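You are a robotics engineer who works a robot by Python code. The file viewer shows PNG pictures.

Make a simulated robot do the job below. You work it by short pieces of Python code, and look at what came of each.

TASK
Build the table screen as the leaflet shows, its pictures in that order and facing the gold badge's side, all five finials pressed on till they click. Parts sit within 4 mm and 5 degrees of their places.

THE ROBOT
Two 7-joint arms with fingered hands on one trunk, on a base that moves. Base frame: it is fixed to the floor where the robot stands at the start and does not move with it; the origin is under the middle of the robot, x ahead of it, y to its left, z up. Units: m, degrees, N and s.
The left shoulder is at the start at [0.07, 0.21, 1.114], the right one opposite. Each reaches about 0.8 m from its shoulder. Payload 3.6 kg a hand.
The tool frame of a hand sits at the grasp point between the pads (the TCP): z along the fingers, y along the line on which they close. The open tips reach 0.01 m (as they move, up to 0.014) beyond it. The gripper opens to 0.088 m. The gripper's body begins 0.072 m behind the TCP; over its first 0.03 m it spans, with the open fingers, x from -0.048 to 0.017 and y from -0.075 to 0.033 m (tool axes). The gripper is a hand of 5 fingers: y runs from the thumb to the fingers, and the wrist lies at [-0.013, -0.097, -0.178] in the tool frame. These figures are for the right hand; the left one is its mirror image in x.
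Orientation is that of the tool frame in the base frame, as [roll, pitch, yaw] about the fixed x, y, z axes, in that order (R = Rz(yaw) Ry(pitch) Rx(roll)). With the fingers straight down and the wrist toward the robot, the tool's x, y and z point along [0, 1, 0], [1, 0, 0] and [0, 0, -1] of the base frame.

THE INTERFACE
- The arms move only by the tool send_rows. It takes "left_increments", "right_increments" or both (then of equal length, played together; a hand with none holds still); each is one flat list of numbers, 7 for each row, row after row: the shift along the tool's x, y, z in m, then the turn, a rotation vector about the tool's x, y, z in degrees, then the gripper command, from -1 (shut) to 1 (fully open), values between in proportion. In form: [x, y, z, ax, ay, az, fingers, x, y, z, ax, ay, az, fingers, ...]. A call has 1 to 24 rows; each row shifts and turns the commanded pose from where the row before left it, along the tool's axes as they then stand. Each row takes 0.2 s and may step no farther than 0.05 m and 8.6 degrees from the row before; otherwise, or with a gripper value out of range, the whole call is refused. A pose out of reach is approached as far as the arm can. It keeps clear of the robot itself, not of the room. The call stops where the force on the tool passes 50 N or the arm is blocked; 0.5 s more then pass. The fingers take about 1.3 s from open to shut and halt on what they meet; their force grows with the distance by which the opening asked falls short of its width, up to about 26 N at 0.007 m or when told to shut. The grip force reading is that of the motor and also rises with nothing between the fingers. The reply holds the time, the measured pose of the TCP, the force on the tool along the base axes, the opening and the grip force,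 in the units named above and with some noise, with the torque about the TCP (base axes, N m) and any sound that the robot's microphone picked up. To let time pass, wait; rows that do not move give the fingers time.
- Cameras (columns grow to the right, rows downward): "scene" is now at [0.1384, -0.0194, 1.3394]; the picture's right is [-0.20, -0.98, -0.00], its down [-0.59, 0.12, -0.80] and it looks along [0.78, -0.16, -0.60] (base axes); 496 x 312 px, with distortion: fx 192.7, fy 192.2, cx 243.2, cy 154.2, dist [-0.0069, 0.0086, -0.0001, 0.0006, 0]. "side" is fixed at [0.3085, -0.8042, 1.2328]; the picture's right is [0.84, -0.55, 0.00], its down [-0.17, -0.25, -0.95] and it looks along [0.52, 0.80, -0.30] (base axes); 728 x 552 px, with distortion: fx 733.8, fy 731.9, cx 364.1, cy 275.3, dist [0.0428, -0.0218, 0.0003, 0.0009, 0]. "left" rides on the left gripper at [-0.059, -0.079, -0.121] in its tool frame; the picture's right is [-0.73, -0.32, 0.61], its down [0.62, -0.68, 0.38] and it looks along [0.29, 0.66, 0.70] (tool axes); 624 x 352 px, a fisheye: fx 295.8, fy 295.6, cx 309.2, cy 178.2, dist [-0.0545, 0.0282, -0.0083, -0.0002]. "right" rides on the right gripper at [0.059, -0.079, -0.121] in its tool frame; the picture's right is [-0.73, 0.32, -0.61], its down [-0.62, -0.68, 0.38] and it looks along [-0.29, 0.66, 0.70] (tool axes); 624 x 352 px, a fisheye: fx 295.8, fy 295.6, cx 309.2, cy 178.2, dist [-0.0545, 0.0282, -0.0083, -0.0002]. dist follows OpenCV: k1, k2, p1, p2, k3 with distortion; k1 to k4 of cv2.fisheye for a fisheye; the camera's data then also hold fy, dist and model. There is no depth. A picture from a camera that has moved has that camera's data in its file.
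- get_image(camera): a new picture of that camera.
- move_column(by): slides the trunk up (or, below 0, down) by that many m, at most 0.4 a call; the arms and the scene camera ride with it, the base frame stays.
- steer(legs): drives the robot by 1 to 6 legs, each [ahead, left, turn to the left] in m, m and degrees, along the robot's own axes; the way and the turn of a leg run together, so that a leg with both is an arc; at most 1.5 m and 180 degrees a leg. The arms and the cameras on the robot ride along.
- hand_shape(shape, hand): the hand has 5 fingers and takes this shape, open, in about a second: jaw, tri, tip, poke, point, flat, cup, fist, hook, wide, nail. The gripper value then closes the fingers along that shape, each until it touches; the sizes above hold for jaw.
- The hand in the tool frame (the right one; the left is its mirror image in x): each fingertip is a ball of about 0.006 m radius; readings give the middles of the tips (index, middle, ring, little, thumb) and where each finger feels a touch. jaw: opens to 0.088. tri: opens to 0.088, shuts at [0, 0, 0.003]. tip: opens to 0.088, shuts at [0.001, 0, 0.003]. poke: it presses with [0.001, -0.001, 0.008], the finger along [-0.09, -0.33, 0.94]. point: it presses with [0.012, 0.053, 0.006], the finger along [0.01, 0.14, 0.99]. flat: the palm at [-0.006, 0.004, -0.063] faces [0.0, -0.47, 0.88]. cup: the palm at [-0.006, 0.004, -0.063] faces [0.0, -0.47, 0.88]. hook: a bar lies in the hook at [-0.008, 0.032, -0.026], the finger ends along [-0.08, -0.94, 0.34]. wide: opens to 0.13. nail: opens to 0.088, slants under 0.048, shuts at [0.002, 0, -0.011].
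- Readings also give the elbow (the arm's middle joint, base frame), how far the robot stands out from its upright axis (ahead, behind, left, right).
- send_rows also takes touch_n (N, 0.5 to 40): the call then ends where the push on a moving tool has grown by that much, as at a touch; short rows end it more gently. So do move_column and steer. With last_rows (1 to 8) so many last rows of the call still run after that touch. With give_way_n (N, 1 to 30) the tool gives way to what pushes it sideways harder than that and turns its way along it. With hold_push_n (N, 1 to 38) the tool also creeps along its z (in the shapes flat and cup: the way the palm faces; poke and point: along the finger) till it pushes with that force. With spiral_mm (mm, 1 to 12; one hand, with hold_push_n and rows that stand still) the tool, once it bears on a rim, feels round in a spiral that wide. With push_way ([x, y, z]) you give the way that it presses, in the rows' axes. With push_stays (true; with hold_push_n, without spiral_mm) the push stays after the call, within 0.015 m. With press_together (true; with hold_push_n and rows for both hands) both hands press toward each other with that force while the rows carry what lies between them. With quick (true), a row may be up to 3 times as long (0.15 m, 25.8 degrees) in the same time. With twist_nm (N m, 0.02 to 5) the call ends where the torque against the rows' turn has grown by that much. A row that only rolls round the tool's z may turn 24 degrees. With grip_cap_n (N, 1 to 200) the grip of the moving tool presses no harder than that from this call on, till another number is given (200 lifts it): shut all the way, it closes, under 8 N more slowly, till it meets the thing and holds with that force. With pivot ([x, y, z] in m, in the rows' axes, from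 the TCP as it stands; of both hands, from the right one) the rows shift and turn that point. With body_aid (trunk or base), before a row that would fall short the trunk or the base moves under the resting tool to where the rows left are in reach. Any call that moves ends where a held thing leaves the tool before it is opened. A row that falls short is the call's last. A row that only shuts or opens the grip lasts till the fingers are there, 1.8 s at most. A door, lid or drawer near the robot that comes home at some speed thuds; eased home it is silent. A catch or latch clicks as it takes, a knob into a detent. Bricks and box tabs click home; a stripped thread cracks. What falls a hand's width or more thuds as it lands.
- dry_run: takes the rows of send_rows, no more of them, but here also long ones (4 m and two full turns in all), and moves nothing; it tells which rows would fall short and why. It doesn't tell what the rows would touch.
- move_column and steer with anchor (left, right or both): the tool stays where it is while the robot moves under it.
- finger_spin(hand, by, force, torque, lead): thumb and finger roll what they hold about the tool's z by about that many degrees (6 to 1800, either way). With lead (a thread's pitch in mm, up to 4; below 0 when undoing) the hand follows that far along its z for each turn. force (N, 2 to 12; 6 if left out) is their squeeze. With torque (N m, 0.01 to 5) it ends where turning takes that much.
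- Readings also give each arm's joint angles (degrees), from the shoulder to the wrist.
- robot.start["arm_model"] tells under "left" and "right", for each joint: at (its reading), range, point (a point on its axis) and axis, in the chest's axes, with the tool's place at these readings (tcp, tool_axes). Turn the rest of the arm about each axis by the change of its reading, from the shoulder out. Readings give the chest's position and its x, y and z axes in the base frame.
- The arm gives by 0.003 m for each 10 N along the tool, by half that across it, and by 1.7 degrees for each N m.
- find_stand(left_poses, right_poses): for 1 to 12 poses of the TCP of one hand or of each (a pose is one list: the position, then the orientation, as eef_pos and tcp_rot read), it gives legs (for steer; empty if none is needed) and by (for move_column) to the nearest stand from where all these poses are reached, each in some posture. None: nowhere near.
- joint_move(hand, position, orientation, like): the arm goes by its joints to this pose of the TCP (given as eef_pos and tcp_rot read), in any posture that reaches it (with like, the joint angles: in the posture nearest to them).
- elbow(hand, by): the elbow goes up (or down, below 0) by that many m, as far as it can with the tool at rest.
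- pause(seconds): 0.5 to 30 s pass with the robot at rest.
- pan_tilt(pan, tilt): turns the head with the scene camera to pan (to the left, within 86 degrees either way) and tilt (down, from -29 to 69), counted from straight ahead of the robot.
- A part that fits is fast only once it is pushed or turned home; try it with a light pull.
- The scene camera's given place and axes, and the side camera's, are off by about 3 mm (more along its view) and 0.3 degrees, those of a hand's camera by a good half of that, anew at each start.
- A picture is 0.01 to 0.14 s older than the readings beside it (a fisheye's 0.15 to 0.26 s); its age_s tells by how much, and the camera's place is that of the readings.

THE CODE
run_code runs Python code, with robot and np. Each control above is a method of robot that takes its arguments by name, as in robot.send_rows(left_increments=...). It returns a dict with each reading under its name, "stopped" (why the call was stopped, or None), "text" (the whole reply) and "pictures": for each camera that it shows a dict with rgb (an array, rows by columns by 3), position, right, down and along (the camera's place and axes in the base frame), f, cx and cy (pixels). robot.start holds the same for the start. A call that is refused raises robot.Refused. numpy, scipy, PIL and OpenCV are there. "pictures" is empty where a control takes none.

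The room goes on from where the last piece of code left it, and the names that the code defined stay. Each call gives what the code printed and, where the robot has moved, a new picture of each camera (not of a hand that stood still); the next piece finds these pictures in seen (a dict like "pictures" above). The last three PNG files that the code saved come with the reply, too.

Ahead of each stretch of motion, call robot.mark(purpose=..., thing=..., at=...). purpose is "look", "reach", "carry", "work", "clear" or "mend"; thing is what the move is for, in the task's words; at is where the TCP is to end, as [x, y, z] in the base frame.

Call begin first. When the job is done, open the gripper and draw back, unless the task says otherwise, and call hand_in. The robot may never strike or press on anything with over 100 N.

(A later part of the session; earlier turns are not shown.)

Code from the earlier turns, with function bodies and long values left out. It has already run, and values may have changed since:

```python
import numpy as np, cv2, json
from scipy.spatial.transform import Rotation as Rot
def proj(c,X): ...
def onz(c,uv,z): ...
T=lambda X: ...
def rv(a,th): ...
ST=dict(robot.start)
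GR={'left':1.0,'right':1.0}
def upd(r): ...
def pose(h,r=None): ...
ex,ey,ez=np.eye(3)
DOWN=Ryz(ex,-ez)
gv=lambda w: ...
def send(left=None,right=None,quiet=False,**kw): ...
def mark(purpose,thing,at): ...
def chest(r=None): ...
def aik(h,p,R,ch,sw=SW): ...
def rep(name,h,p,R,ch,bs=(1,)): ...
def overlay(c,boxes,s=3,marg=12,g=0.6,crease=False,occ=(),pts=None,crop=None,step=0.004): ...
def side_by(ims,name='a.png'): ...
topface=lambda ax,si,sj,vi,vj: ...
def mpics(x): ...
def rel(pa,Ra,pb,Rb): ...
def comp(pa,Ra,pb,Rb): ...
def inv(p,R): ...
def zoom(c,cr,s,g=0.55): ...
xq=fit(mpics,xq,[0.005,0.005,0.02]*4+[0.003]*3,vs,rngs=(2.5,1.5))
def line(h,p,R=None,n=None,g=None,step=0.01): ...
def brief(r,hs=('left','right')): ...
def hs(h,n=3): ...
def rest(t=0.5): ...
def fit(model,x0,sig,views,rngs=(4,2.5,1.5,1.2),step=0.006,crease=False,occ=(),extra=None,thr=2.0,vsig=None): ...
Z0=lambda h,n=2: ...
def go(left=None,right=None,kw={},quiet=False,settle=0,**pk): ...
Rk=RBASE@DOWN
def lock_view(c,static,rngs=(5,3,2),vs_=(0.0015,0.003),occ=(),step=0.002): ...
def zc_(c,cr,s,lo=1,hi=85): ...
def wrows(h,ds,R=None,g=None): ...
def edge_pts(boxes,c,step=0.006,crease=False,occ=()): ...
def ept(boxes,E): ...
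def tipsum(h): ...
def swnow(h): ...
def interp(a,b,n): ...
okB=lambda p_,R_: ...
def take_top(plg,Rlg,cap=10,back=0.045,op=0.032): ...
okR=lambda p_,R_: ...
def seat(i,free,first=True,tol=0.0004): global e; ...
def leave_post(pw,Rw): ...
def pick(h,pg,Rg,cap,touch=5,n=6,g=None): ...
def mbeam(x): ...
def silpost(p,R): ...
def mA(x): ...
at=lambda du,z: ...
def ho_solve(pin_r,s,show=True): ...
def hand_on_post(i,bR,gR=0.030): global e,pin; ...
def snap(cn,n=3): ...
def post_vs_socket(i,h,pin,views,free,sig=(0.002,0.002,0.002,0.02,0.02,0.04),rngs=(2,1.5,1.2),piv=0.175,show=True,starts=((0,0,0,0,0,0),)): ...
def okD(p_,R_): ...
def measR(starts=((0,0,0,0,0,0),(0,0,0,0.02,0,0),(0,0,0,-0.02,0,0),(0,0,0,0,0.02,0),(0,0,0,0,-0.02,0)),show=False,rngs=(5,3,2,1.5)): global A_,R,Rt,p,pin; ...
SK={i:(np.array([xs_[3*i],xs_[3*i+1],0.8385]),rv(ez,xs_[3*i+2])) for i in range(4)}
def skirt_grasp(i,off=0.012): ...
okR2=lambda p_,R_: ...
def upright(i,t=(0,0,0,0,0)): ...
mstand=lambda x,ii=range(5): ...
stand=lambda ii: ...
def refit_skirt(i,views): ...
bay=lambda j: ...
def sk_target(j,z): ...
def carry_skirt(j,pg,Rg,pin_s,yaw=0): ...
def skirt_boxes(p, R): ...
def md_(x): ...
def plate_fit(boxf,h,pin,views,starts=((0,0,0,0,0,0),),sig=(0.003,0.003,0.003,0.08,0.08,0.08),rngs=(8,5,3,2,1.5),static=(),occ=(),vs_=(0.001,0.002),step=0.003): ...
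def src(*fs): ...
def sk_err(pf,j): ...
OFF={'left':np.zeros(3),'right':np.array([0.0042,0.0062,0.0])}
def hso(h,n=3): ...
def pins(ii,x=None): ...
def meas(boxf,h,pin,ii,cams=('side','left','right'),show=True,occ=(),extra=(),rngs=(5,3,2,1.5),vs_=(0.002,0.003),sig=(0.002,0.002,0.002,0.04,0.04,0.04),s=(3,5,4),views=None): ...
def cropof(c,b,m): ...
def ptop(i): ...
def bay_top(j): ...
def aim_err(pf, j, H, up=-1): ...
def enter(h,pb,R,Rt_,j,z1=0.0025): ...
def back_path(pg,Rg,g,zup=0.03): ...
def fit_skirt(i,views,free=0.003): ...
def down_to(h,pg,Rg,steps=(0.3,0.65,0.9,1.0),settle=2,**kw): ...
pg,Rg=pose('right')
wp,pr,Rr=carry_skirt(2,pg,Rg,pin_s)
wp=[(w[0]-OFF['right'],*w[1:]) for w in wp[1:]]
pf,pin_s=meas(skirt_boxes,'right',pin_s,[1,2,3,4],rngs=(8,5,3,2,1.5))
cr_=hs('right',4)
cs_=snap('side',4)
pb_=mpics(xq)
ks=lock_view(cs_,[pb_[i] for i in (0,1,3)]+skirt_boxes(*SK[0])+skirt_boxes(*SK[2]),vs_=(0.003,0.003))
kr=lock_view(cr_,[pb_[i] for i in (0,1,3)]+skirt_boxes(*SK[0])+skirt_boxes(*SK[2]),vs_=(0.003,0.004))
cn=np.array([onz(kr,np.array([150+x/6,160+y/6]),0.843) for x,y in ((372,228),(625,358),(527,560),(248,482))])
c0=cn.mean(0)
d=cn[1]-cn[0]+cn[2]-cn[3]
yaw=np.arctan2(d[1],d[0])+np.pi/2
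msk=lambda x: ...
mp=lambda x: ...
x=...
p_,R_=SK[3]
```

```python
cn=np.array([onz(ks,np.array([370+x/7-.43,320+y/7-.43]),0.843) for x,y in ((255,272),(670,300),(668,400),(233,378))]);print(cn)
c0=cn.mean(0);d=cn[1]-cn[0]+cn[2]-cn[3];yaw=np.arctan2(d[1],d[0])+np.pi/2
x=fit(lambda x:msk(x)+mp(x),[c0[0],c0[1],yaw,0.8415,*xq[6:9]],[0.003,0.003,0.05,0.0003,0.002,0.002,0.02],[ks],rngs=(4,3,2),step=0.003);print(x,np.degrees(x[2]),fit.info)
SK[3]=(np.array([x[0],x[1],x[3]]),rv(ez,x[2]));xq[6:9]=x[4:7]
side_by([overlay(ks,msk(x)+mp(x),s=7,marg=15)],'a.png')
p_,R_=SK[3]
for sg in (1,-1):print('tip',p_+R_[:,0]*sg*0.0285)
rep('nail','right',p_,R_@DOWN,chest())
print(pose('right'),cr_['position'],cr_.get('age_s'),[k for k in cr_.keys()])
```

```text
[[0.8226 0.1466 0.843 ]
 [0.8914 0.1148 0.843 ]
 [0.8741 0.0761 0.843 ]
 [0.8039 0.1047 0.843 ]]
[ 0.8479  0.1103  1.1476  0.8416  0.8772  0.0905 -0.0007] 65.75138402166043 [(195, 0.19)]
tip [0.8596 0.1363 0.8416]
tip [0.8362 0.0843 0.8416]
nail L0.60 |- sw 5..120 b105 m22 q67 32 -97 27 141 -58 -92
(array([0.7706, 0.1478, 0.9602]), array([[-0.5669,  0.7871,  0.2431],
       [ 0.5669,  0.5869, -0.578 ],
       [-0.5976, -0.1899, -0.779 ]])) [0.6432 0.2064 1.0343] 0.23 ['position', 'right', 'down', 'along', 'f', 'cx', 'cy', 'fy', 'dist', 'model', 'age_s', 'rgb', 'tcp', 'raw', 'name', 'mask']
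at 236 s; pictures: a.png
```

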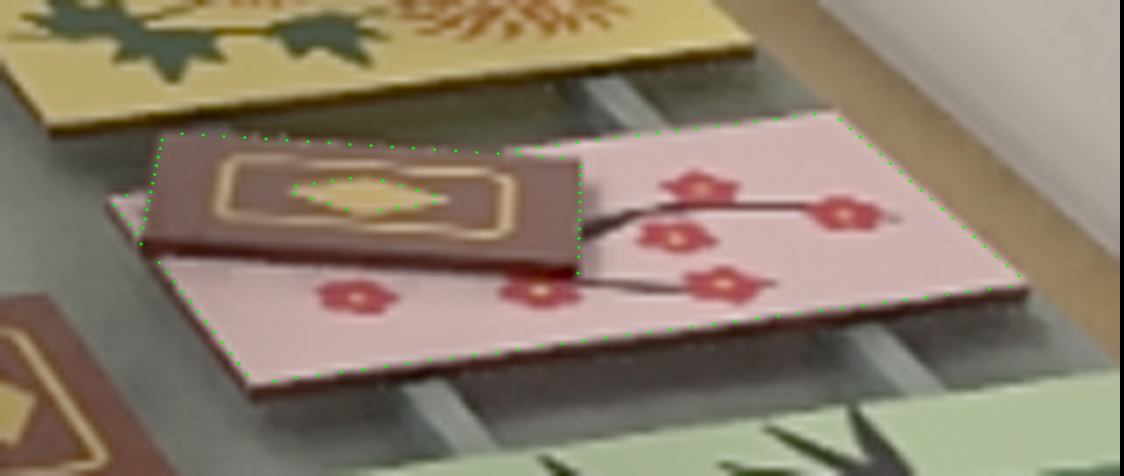

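```python
c_,Rch=chest();print(c_,ST['left_elbow'] if 'left_elbow' in ST else [k for k in ST if 'elb' in k]);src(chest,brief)
def chH(H,v=None):
    c=c_.copy();c[2]=H
    if v is not None:c[1]+=v-0.412
    return c,Rch
Rb2=comp(*sk_target(2,0.22),*inv(np.array([0,0,-0.005]),DOWN))
for H in (1.256,1.2,1.16,1.12):
    print('H',H)
    rep(' nail','right',SK[3][0],SK[3][1]@DOWN,chH(H))
    rep(' bay2 top','right',*Rb2,chH(H));rep(' bay2 low','right',Rb2[0]-[0,0,0.16],Rb2[1],chH(H))
    for nm,p,R in (('park',np.array([0.8,0.72,1.15]),Rk),('b0 low',bay(0)+[0,0,0.08],Rk),('b1 low',bay(1)+[0,0,0.08],Rk)):
        rep(' L '+nm,'left',p,R,chH(H));o=aik('left',p,R,chH(H));i=o[2][1].argmax();print('     el',o[1][i],'wr',o[4])
```

```text
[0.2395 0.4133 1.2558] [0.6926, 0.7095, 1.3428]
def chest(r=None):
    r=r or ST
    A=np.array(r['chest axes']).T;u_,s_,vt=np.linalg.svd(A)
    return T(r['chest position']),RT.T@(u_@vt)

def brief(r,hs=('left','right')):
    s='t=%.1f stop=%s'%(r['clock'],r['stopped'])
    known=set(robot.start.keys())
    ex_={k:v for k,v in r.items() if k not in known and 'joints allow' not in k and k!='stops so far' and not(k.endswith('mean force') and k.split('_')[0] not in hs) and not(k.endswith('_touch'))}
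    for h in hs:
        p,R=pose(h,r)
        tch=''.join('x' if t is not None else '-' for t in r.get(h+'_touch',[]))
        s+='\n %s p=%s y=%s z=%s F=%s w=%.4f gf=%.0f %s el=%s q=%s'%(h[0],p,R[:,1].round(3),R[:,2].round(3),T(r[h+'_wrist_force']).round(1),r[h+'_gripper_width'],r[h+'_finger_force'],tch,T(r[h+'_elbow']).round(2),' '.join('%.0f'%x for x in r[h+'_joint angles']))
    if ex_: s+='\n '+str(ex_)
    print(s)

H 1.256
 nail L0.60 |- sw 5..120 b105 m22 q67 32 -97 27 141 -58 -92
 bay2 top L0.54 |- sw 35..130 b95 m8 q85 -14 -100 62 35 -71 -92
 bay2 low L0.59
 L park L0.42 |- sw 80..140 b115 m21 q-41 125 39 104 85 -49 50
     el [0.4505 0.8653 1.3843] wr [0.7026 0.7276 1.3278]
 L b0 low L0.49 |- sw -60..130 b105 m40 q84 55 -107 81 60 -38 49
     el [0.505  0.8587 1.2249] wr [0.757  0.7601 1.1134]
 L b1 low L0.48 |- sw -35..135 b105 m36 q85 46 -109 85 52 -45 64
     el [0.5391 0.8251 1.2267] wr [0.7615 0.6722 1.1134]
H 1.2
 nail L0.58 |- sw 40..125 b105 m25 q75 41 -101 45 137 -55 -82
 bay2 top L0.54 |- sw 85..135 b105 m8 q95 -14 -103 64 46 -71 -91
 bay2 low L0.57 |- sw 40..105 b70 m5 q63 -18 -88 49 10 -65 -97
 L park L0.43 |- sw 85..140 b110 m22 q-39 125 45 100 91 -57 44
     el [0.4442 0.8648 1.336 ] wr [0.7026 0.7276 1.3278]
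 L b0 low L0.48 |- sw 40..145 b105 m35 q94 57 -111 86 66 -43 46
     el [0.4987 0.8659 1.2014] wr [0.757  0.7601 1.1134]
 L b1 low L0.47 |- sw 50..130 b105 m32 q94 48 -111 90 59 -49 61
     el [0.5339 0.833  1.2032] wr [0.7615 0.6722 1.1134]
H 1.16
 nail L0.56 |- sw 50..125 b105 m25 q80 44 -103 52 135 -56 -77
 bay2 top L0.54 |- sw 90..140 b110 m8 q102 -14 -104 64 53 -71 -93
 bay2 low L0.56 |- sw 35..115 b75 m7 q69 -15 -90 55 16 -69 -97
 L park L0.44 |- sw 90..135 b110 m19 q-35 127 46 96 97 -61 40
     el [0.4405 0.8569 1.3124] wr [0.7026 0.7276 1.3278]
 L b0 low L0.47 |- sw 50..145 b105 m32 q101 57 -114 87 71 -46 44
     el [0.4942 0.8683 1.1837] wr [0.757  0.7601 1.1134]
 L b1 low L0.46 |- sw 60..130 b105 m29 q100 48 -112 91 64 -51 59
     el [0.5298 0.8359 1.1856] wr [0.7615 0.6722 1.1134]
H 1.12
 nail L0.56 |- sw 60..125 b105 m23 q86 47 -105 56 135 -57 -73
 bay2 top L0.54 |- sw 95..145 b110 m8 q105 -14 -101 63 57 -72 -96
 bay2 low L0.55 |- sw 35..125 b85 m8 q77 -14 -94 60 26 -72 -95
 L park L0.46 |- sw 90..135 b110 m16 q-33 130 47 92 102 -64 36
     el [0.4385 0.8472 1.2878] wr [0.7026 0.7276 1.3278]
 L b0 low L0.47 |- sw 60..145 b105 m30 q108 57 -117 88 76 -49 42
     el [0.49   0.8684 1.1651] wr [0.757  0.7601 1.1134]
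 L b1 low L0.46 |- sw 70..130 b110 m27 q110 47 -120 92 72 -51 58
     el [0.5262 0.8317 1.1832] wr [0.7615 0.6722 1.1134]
at 236 s; pictures: none, as the robot has not moved
```

```python
p_,R_=SK[3];Rg=R_@DOWN;pg=p_+Rg[:,1]*0.001;pg[2]=0.8400+0.010
mark('mend','skirt',pg)
r=upd(robot.move_column(by=-0.075,anchor='left'));brief(r)
r=upd(robot.hand_shape(shape='nail',hand='right'));GR['right']=1.0;tipsum('right')
p0,R0=pose('right')
r=go(right=[(p0*0.5+pg*0.5+[0,0,0.035],interp((p0,R0),(pg,Rg),0.7)[1] if False else Rot.from_rotvec(0.7*Rot.from_matrix(Rg@R0.T).as_rotvec()).as_matrix()@R0,gv(0.06)),(pg+[0,0,0.018],Rg,gv(0.048),0.6)],settle=3);tipsum('right')
cr_=hs('right',3);cs_=snap('side',3)
cand=fit_skirt(3,[cr_]);print(rel(*pose('right'),*cand)[0]*1000)
pr_,Rr_=pose('right');tw=pr_+np.array(ST['right_fingertips'])@Rr_.T;print(np.array(ST['right_fingertips']))
side_by([overlay(cr_,skirt_boxes(*cand),s=4,marg=40,pts=tw[[0,4]]),overlay(cs_,skirt_boxes(*cand),s=7,marg=25,pts=tw[[0,4]])],'a.png')
```

```text
t=237.7 stop=None
 l p=[0.799  0.7216 1.1516] y=[ 0.999  0.052 -0.002] z=[-0.002 -0.    -1.   ] F=[ 0.1  0.9 -0.5] w=0.0381 gf=0  el=[0.45 0.88 1.3 ] q=132 59 -119 99 87 -66 42
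 r p=[0.7719 0.1469 0.8857] y=[ 0.787  0.587 -0.189] z=[ 0.242 -0.576 -0.78 ] F=[ 0.8 -0.4  0.4] w=0.0378 gf=0  el=[ 0.49 -0.04  1.12] q=71 58 -92 114 30 -66 20
238.6 idx [ 0.7 49.3  1.7] mid [ -6.6  -3.5 -36.1] th [  0.4 -48.4   1.8] w 82.2 gf 0.0
t=241.9 stop=None
 r p=[0.8481 0.1114 0.8683] y=[ 0.408  0.913 -0.003] z=[ 0.    -0.004 -1.   ] F=[ 0.3 -0.5 -0.3] w=0.0477 gf=0  el=[0.53 0.01 1.11] q=70 45 -79 54 116 -62 -70
 {'right_mean force': [-0.13, -0.19, -0.06]}
241.9 idx [  0.1  30.1 -10.3] mid [ -7.4  -3.  -40.7] th [ -0.4 -31.2 -11. ] w 47.7 gf 0.0
skirt 3 [-3.6 -2.7  3.4  1.5] [(76, 0.12)]
[ 1.896  -4.9699 25.2456]
[[ 0.0001  0.0301 -0.0103]
 [-0.0074 -0.003  -0.0407]
 [-0.0209 -0.0065 -0.0462]
 [-0.031  -0.0073 -0.0523]
 [-0.0004 -0.0312 -0.011 ]]
at 242 s; pictures: scene, right, side, a.png
```

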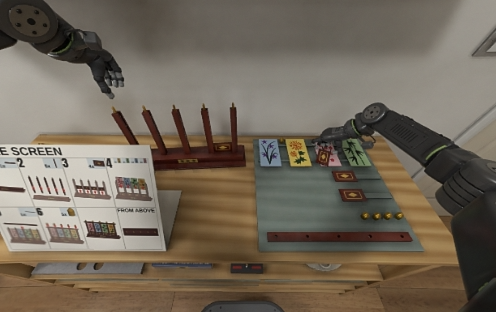

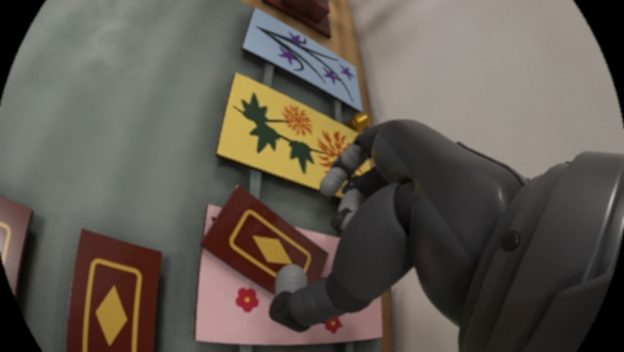

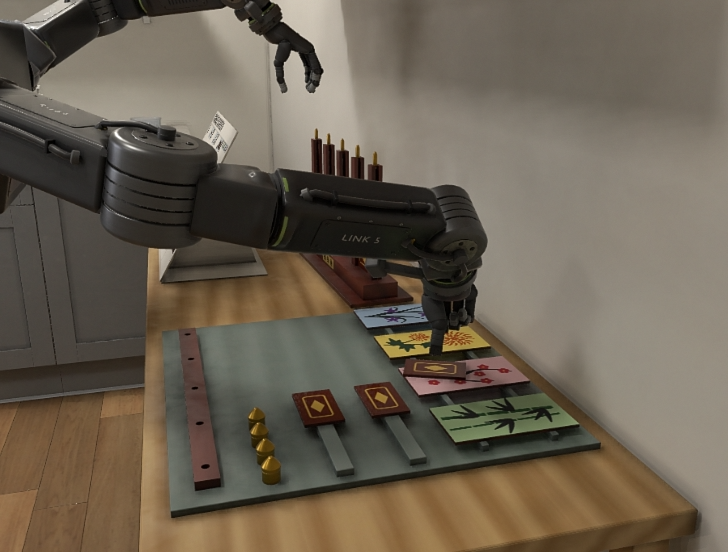

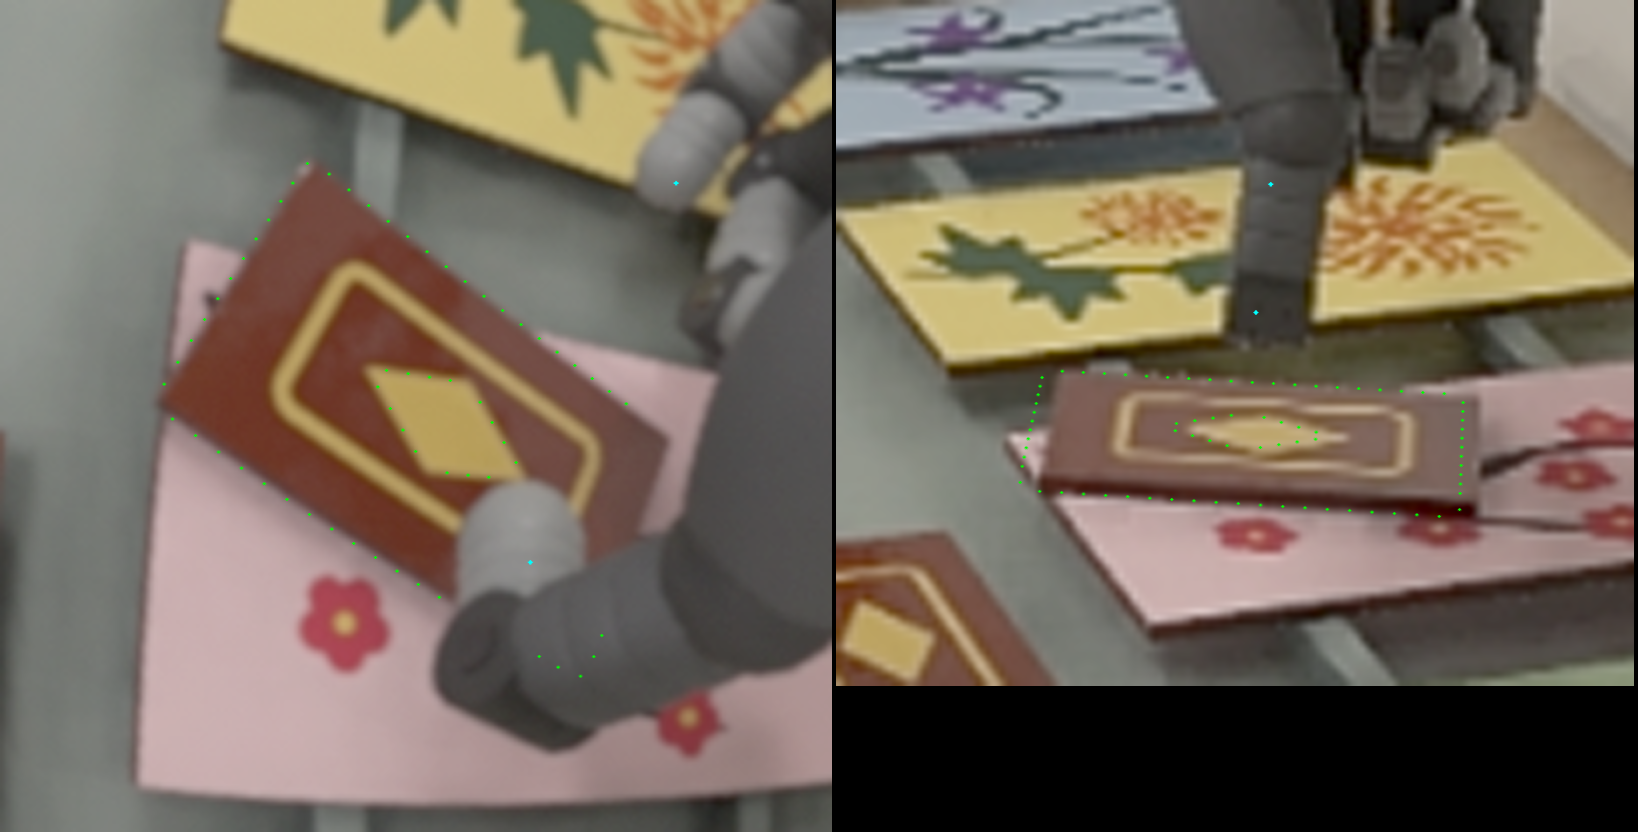

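```python
x0,y0,_,_=(lambda E:(lambda uv:(*np.maximum(uv.min(0)-40,0).astype(int),0,0))(np.r_[proj(cr_,ept(skirt_boxes(*cand),E)[0]),proj(cr_,tw[[0,4]])]))(edge_pts(skirt_boxes(*cand),cr_,0.004,False,()))
dz=cand[0][2]-0.8416
for q in ((358,130),(402,130),(316,818),(366,818),(745,818),(780,818)):print(onz(cr_,np.array([x0,y0])+(np.array(q)+.5)/4-.5,0.837+dz))
for q in ((186,240),(136,786),(540,333)):print('pink',onz(cr_,np.array([x0,y0])+(np.array(q)+.5)/4-.5,0.840+dz))
print(cand[0])
side_by([zc_(cr_,(240,140,400,350),6,1,90)],'a.png')
```

```text
[0.8287 0.1546 0.8385]
[0.8366 0.1573 0.8385]
[0.8288 0.0483 0.8385]
[0.8364 0.0485 0.8385]
[0.909  0.0453 0.8385]
[0.9178 0.0445 0.8385]
pink [0.8022 0.1269 0.8415]
pink [0.8022 0.0512 0.8415]
pink [0.8629 0.1272 0.8415]
[0.8443 0.1076 0.8431]
at 242 s; pictures: a.png
```

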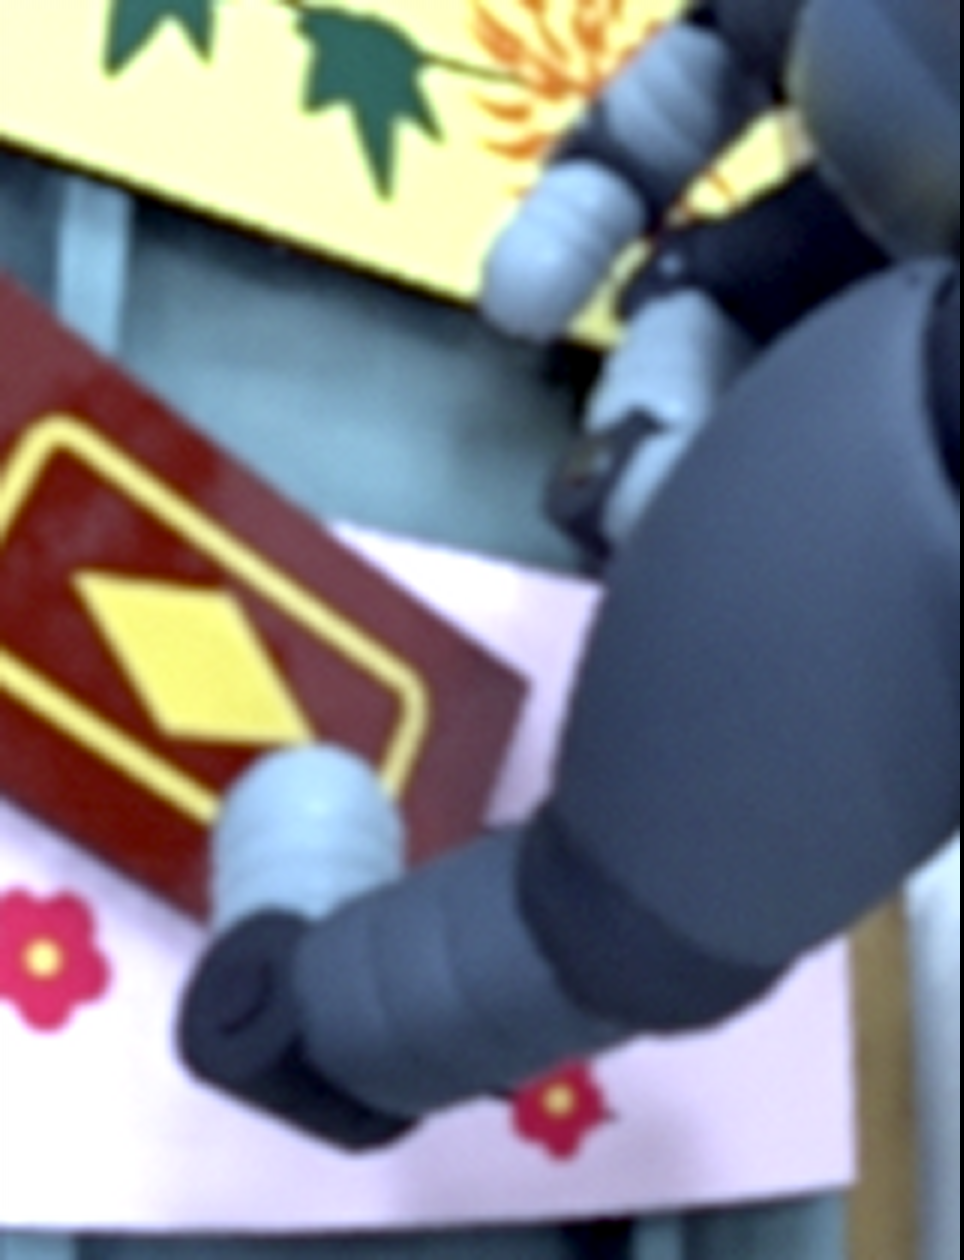

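```python
SK[3]=cand;Rg=cand[1]@DOWN;pg=cand[0]+Rg[:,0]*0.002;pg[2]=cand[0][2]+0.005
mark('mend','skirt',pg+[0,0,-0.011])
GR['right']=gv(0.052)
r=down_to('right',pg,Rg,steps=(0.3,0.7,1.0),settle=2);tipsum('right')
cr_=hs('right',3);cand=fit_skirt(3,[cr_]);pin0=rel(*pose('right'),*cand);print(pin0[0]*1000)
pr_,Rr_=pose('right');tw=pr_+np.array(ST['right_fingertips'])@Rr_.T
side_by([overlay(cr_,skirt_boxes(*cand),s=4,marg=40,pts=tw[[0,4]])],'a.png')
```

```text
t=242.9 stop=None
 r p=[0.8434 0.1063 0.8481] y=[ 0.41   0.912 -0.002] z=[ 0.001 -0.002 -1.   ] F=[-0.1 -0.9 -0.1] w=0.0510 gf=0  el=[0.53 0.01 1.1 ] q=67 45 -78 53 116 -61 -72
 {'right_mean force': [0.17, -0.17, -0.48]}
242.9 idx [-0.2 31.8 -8.5] mid [ -7.4  -3.  -40.7] th [  0.2 -32.5  -9.1] w 51.0 gf 0.1
skirt 3 [ 1.1 -0.7 -2.7 -0.6] [(65, 0.09)]
[-1.63    1.4004  5.6489]
at 243 s; pictures: scene, right, side, a.png
```

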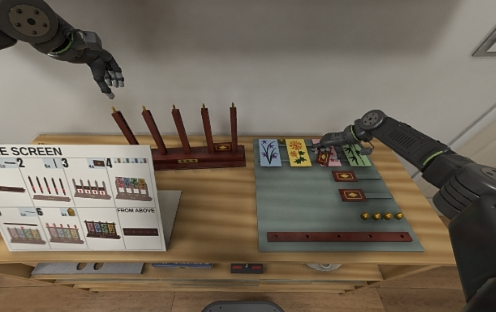

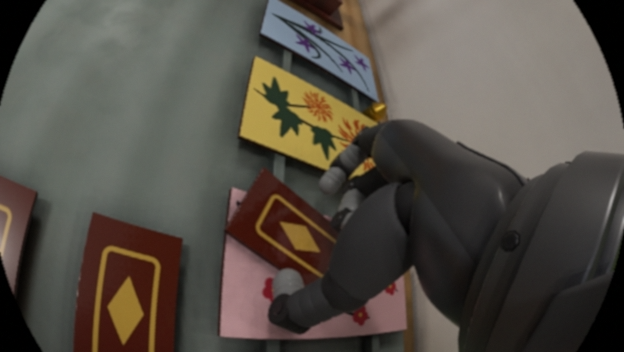

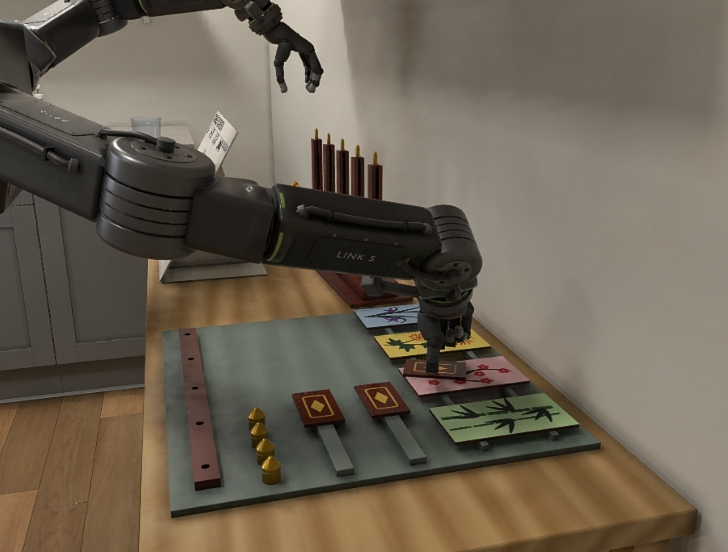

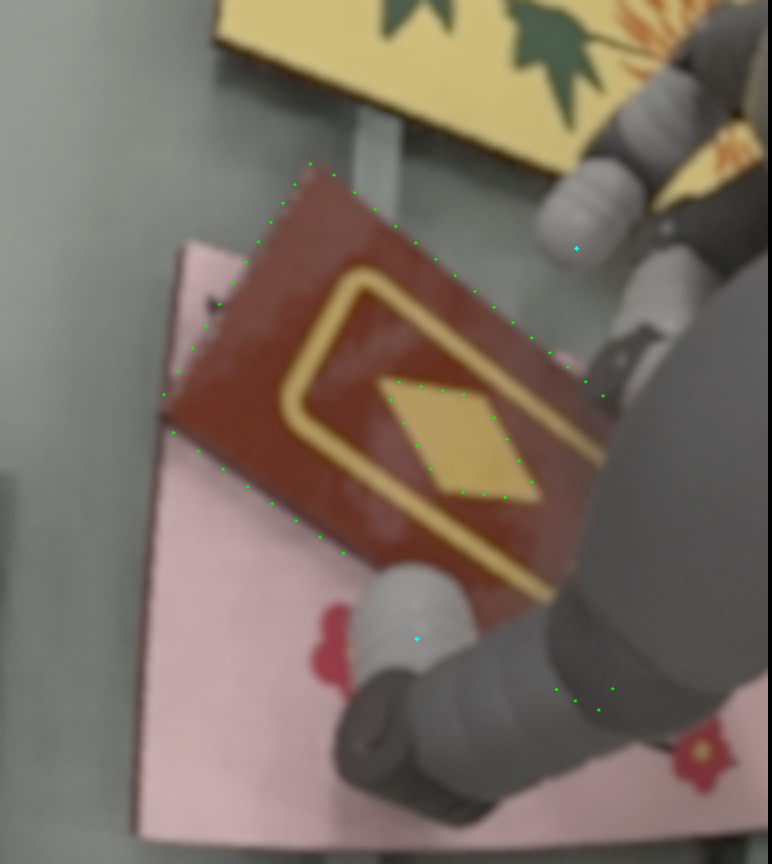

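```python
SK[3]=cand;p0,R0=pose('right')
r=send(right=wrows('right',[R0[:,1]*0.001+[0,0,-0.003],[0,0,-0.003]]+[[0,0,-0.001]]*9),touch_n=1.2);tipsum('right')
r=rest(0.5);print(T(r['right_mean force']))
cr_=hs('right',3);cand=fit_skirt(3,[cr_]);pin0=rel(*pose('right'),*cand);print(pin0[0]*1000)
pr_,Rr_=pose('right');tw=pr_+np.array(ST['right_fingertips'])@Rr_.T;cs_=snap('side',3)
side_by([overlay(cr_,skirt_boxes(*cand),s=4,marg=40,pts=tw[[0,4]]),zoom(cs_,(385,330,495,400),7,0.7)],'a.png')
```

```text
t=244.9 stop=stopped in row 7 (right hand): the force on the tool changed by as much as was asked; the commanded pose now lies on the row's line, as far along as the tool got
 r p=[0.8424 0.1072 0.8381] y=[ 0.408  0.913 -0.002] z=[ 0.001 -0.002 -1.   ] F=[-0.2 -0.1  0.1] w=0.0510 gf=0  el=[0.53 0.01 1.09] q=66 44 -78 51 116 -60 -73
 {'stopped in row 7 (right hand)': "the force on the tool changed by as much as was asked; the commanded pose now lies on the row's line, as far along as the tool got"}
244.9 idx [-0.2 31.8 -8.5] mid [ -7.4  -3.  -40.7] th [  1.2 -33.   -9.6] w 51.0 gf 0.0
[-0.0223  0.3388  0.65  ]
skirt 3 [-1.8  0.2  1.6  0.5] [(55, 0.08)]
[-1.4396  0.5123 -4.8629]
at 245 s; pictures: scene, right, side, a.png
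```

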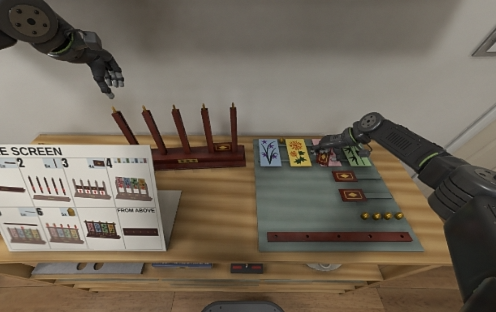

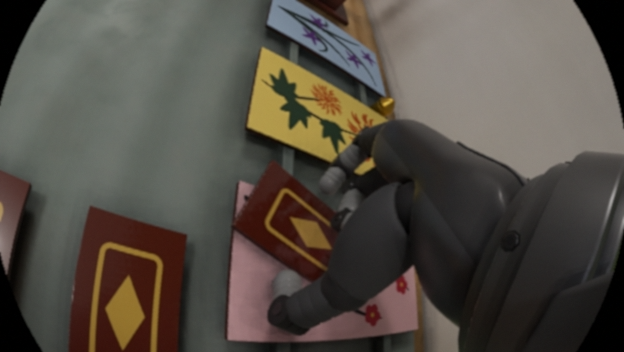

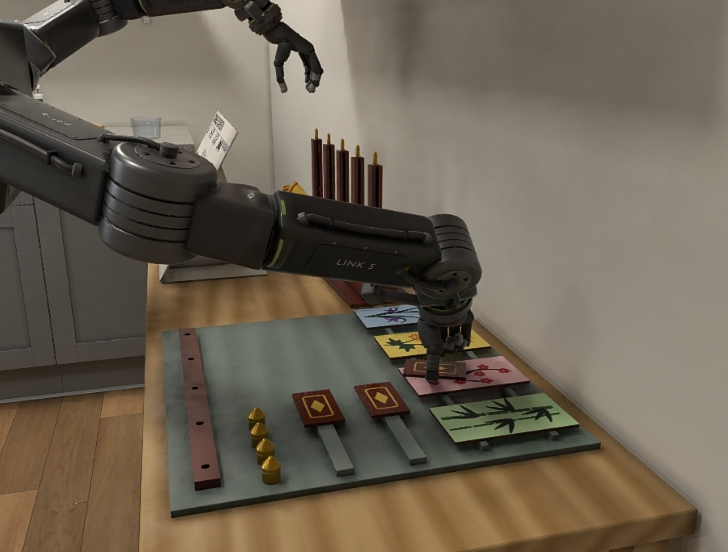

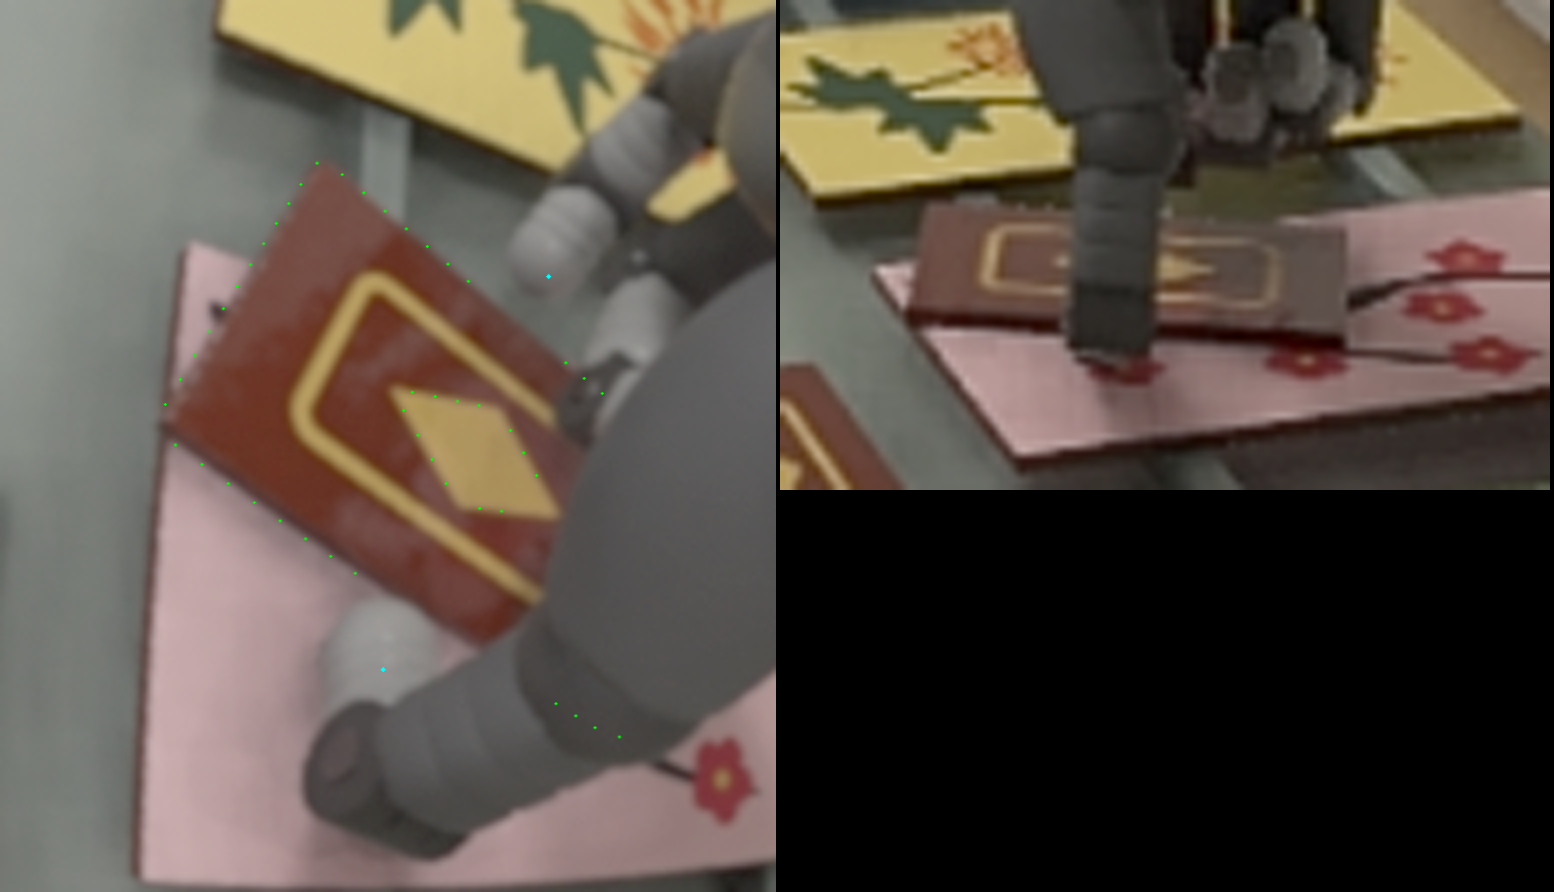

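```python
SK[3]=cand
r=send(right=wrows('right',[[0,0,0.0018]])+Z0('right',2),quiet=True)
cr_=hs('right',3);cand=fit_skirt(3,[cr_]);pin0=rel(*pose('right'),*cand);print(pin0[0]*1000);SK[3]=cand
dz=-0.0030-pin0[0][2];print('dz',dz)
if abs(dz)<0.0015:
    r=send(right=wrows('right',[[0.0004,-0.002,dz]]+[[0.0006,-0.004,0]]*4)+Z0('right',2),touch_n=2.0);tipsum('right')
    cr_=hs('right',3);SK[3]=(cand[0]+[0.001,-0.012,0],cand[1]);cand=fit_skirt(3,[cr_]);pin0=rel(*pose('right'),*cand);print(pin0[0]*1000,Rot.from_matrix(pin0[1]@DOWN).as_rotvec(degrees=True))
    pr_,Rr_=pose('right');tw=pr_+np.array(ST['right_fingertips'])@Rr_.T;cs_=snap('side',3);print(tw[[0,4]])
    side_by([overlay(cr_,skirt_boxes(*cand),s=4,marg=40,pts=tw[[0,4]]),zoom(cs_,(385,330,495,400),7,0.7)],'a.png')
```

```text
skirt 3 [ 1.1  1.1 -0.8  1.3] [(56, 0.1)]
[-1.2276  0.6341 -3.8633]
dz 0.0008632820777350943
t=247.7 stop=None
 r p=[0.8461 0.0886 0.8418] y=[ 0.408  0.913 -0.002] z=[ 0.001 -0.002 -1.   ] F=[ 1.1 -0.1  0.8] w=0.0511 gf=0  el=[0.53 0.01 1.1 ] q=67 44 -76 47 116 -63 -77
 {'right_mean force': [-0.24, -0.12, 0.24]}
247.7 idx [-0.2 31.8 -8.5] mid [ -7.4  -3.  -40.7] th [  0.4 -32.9  -8.4] w 51.1 gf 0.0
skirt 3 [ -2.4   3.8 -37.2  -0.6] [(66, 0.13)]
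[ 7.0809  9.3442 -1.8491] [-0.0981  0.1019  2.1926]
[[0.8593 0.1175 0.8502]
 [0.8323 0.0587 0.8503]]
at 248 s; pictures: scene, right, side, a.png
```

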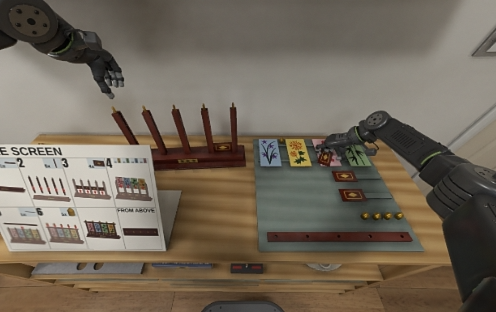

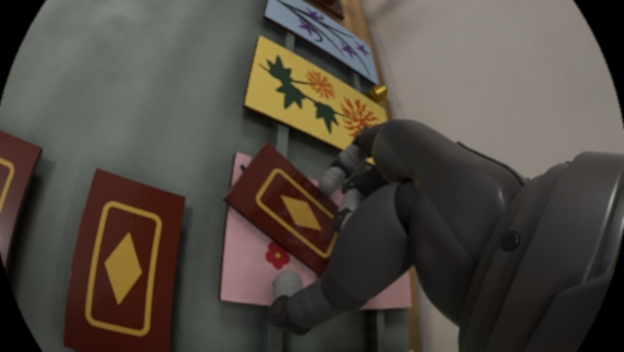

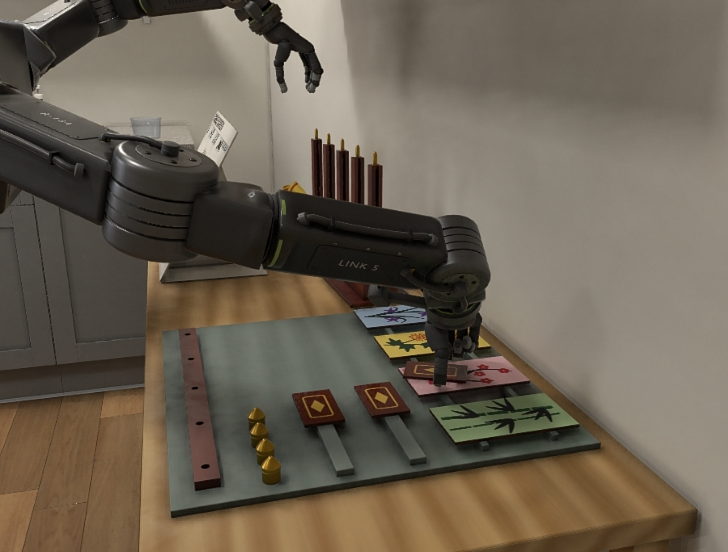

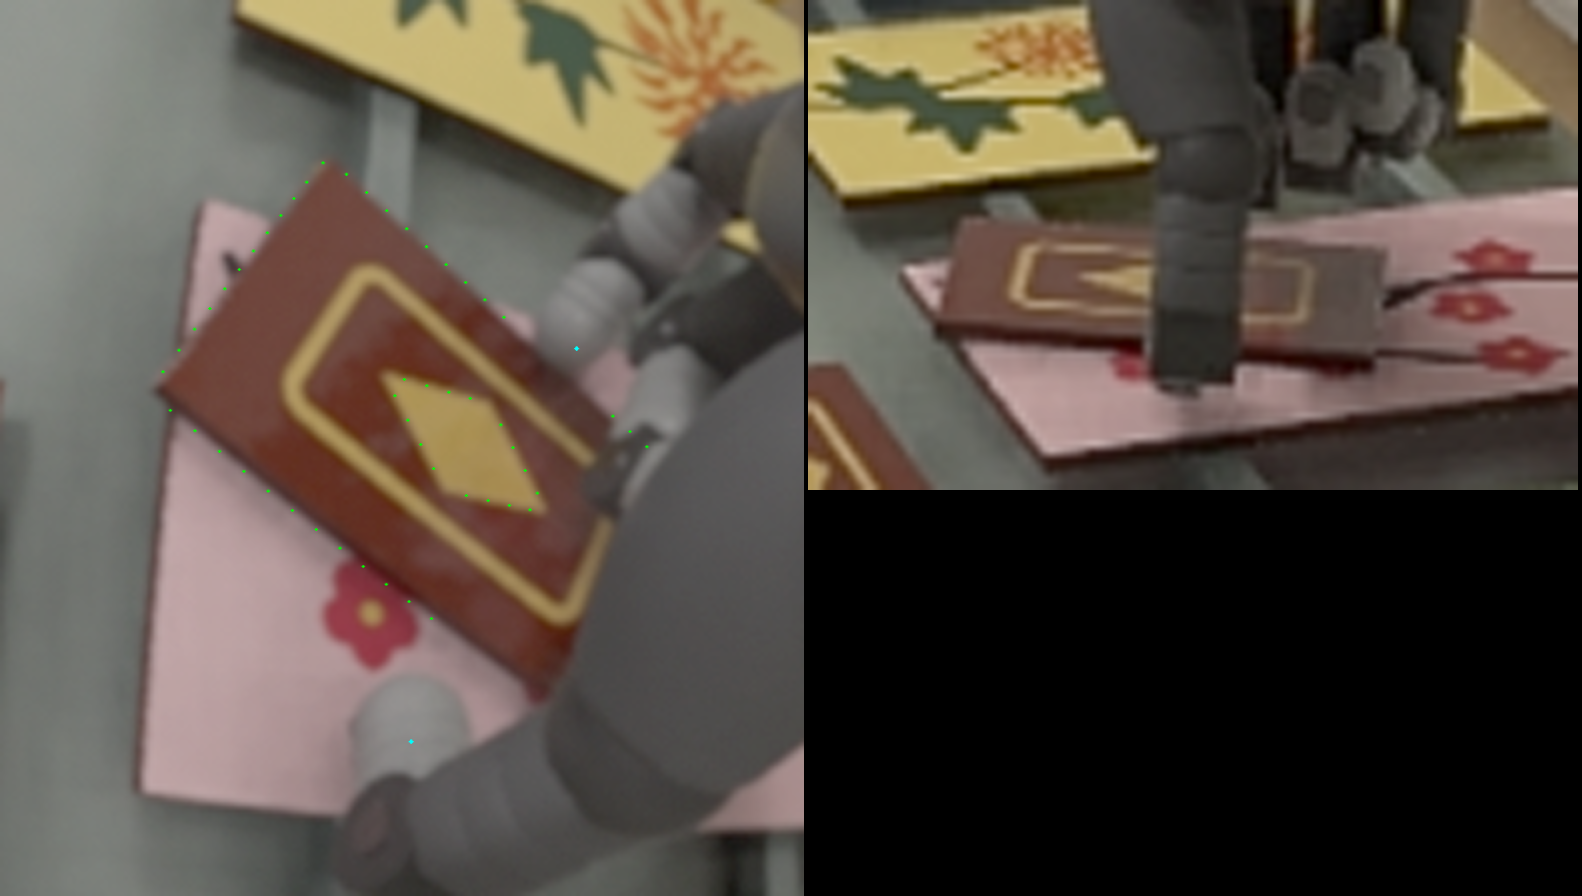

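```python
SK[3]=cand
mp2=lambda x:[(np.array([x[0],x[1],cand[0][2]-0.003]),rv(ez,x[2]),pb_[2][2],topface)]
x=fit(mp2,[0.8745,0.090,0],[0.003,0.003,0.02],[cr_],rngs=(6,4,2),step=0.003,occ=skirt_boxes(*cand)[:1]);print(x,fit.info,'left edge v',x[1]+0.038)
Rg=cand[1]@DOWN
for ox in (-0.002,0,0.002,0.004):
    pg=cand[0]-Rg[:,0]*ox-Rg[:,1]*0.002;print(ox,pg+Rg[:,1]*0.0318,pg-Rg[:,1]*0.0329)
```

```text
[ 0.8748  0.088  -0.0025] [(65, 0.11)] left edge v 0.12602502406623328
-0.002 [0.8549 0.1276 0.8436] [0.8262 0.0696 0.8436]
0 [0.8567 0.1267 0.8436] [0.828  0.0687 0.8436]
0.002 [0.8585 0.1258 0.8436] [0.8298 0.0678 0.8436]
0.004 [0.8603 0.125  0.8436] [0.8316 0.0669 0.8436]
at 248 s; pictures: none, as the robot has not moved
```

```python
p0,R0=pose('right');pg=cand[0]-Rg[:,1]*0.0025;pg[2]=p0[2]+0.0003
rows=line('right',pg,Rg,n=2)
r=send(right=rows+Z0('right',2),quiet=True)
cr_=hs('right',3);cand=fit_skirt(3,[cr_]);pin0=rel(*pose('right'),*cand);print(pin0[0]*1000,Rot.from_matrix(pin0[1]@DOWN).as_rotvec(degrees=True));SK[3]=cand
if 0.0005<pin0[0][1]<0.004:
    r=send(right=Z0('right',5),hold_push_n=3);tipsum('right')
    cr_=hs('right',3);cand=fit_skirt(3,[cr_]);pin0=rel(*pose('right'),*cand);print(pin0[0]*1000,Rot.from_matrix(pin0[1]@DOWN).as_rotvec(degrees=True))
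pr_,Rr_=pose('right');tw=pr_+np.array(ST['right_fingertips'])@Rr_.T;cs_=snap('side',3);print(tw[[0,4]])
side_by([overlay(cr_,skirt_boxes(*cand),s=4,marg=40,pts=tw[[0,4]]),zoom(cs_,(385,330,495,400),7,0.7)],'a.png')
```

```text
skirt 3 [-0.6  1.3 -3.1 -0.4] [(60, 0.1)]
[-0.4833  2.9676 -1.9885] [ 0.1995 -0.3003  0.1711]
t=250.0 stop=None
 r p=[0.8403 0.0982 0.838 ] y=[0.443 0.896 0.003] z=[-0.002  0.005 -1.   ] F=[-0.9  0.6  2.4] w=0.0510 gf=0 ----x el=[0.52 0.   1.09] q=66 45 -76 52 115 -60 -72
 {'right_mean force': [-0.1, 0.06, 0.29]}
250.0 idx [-0.2 31.8 -8.5] mid [ -7.4  -3.  -40.7] th [  0.2 -33.1  -9.5] w 51.0 gf 0.0
skirt 3 [-0.8 -1.1  2.2 -0.3] [(58, 0.11)]
[-0.7021  2.6203 -4.9085] [ 0.1999 -0.2001  0.048 ]
[[0.8546 0.1266 0.8466]
 [0.8255 0.0685 0.8474]]
at 250 s; pictures: scene, right, side, a.png
```

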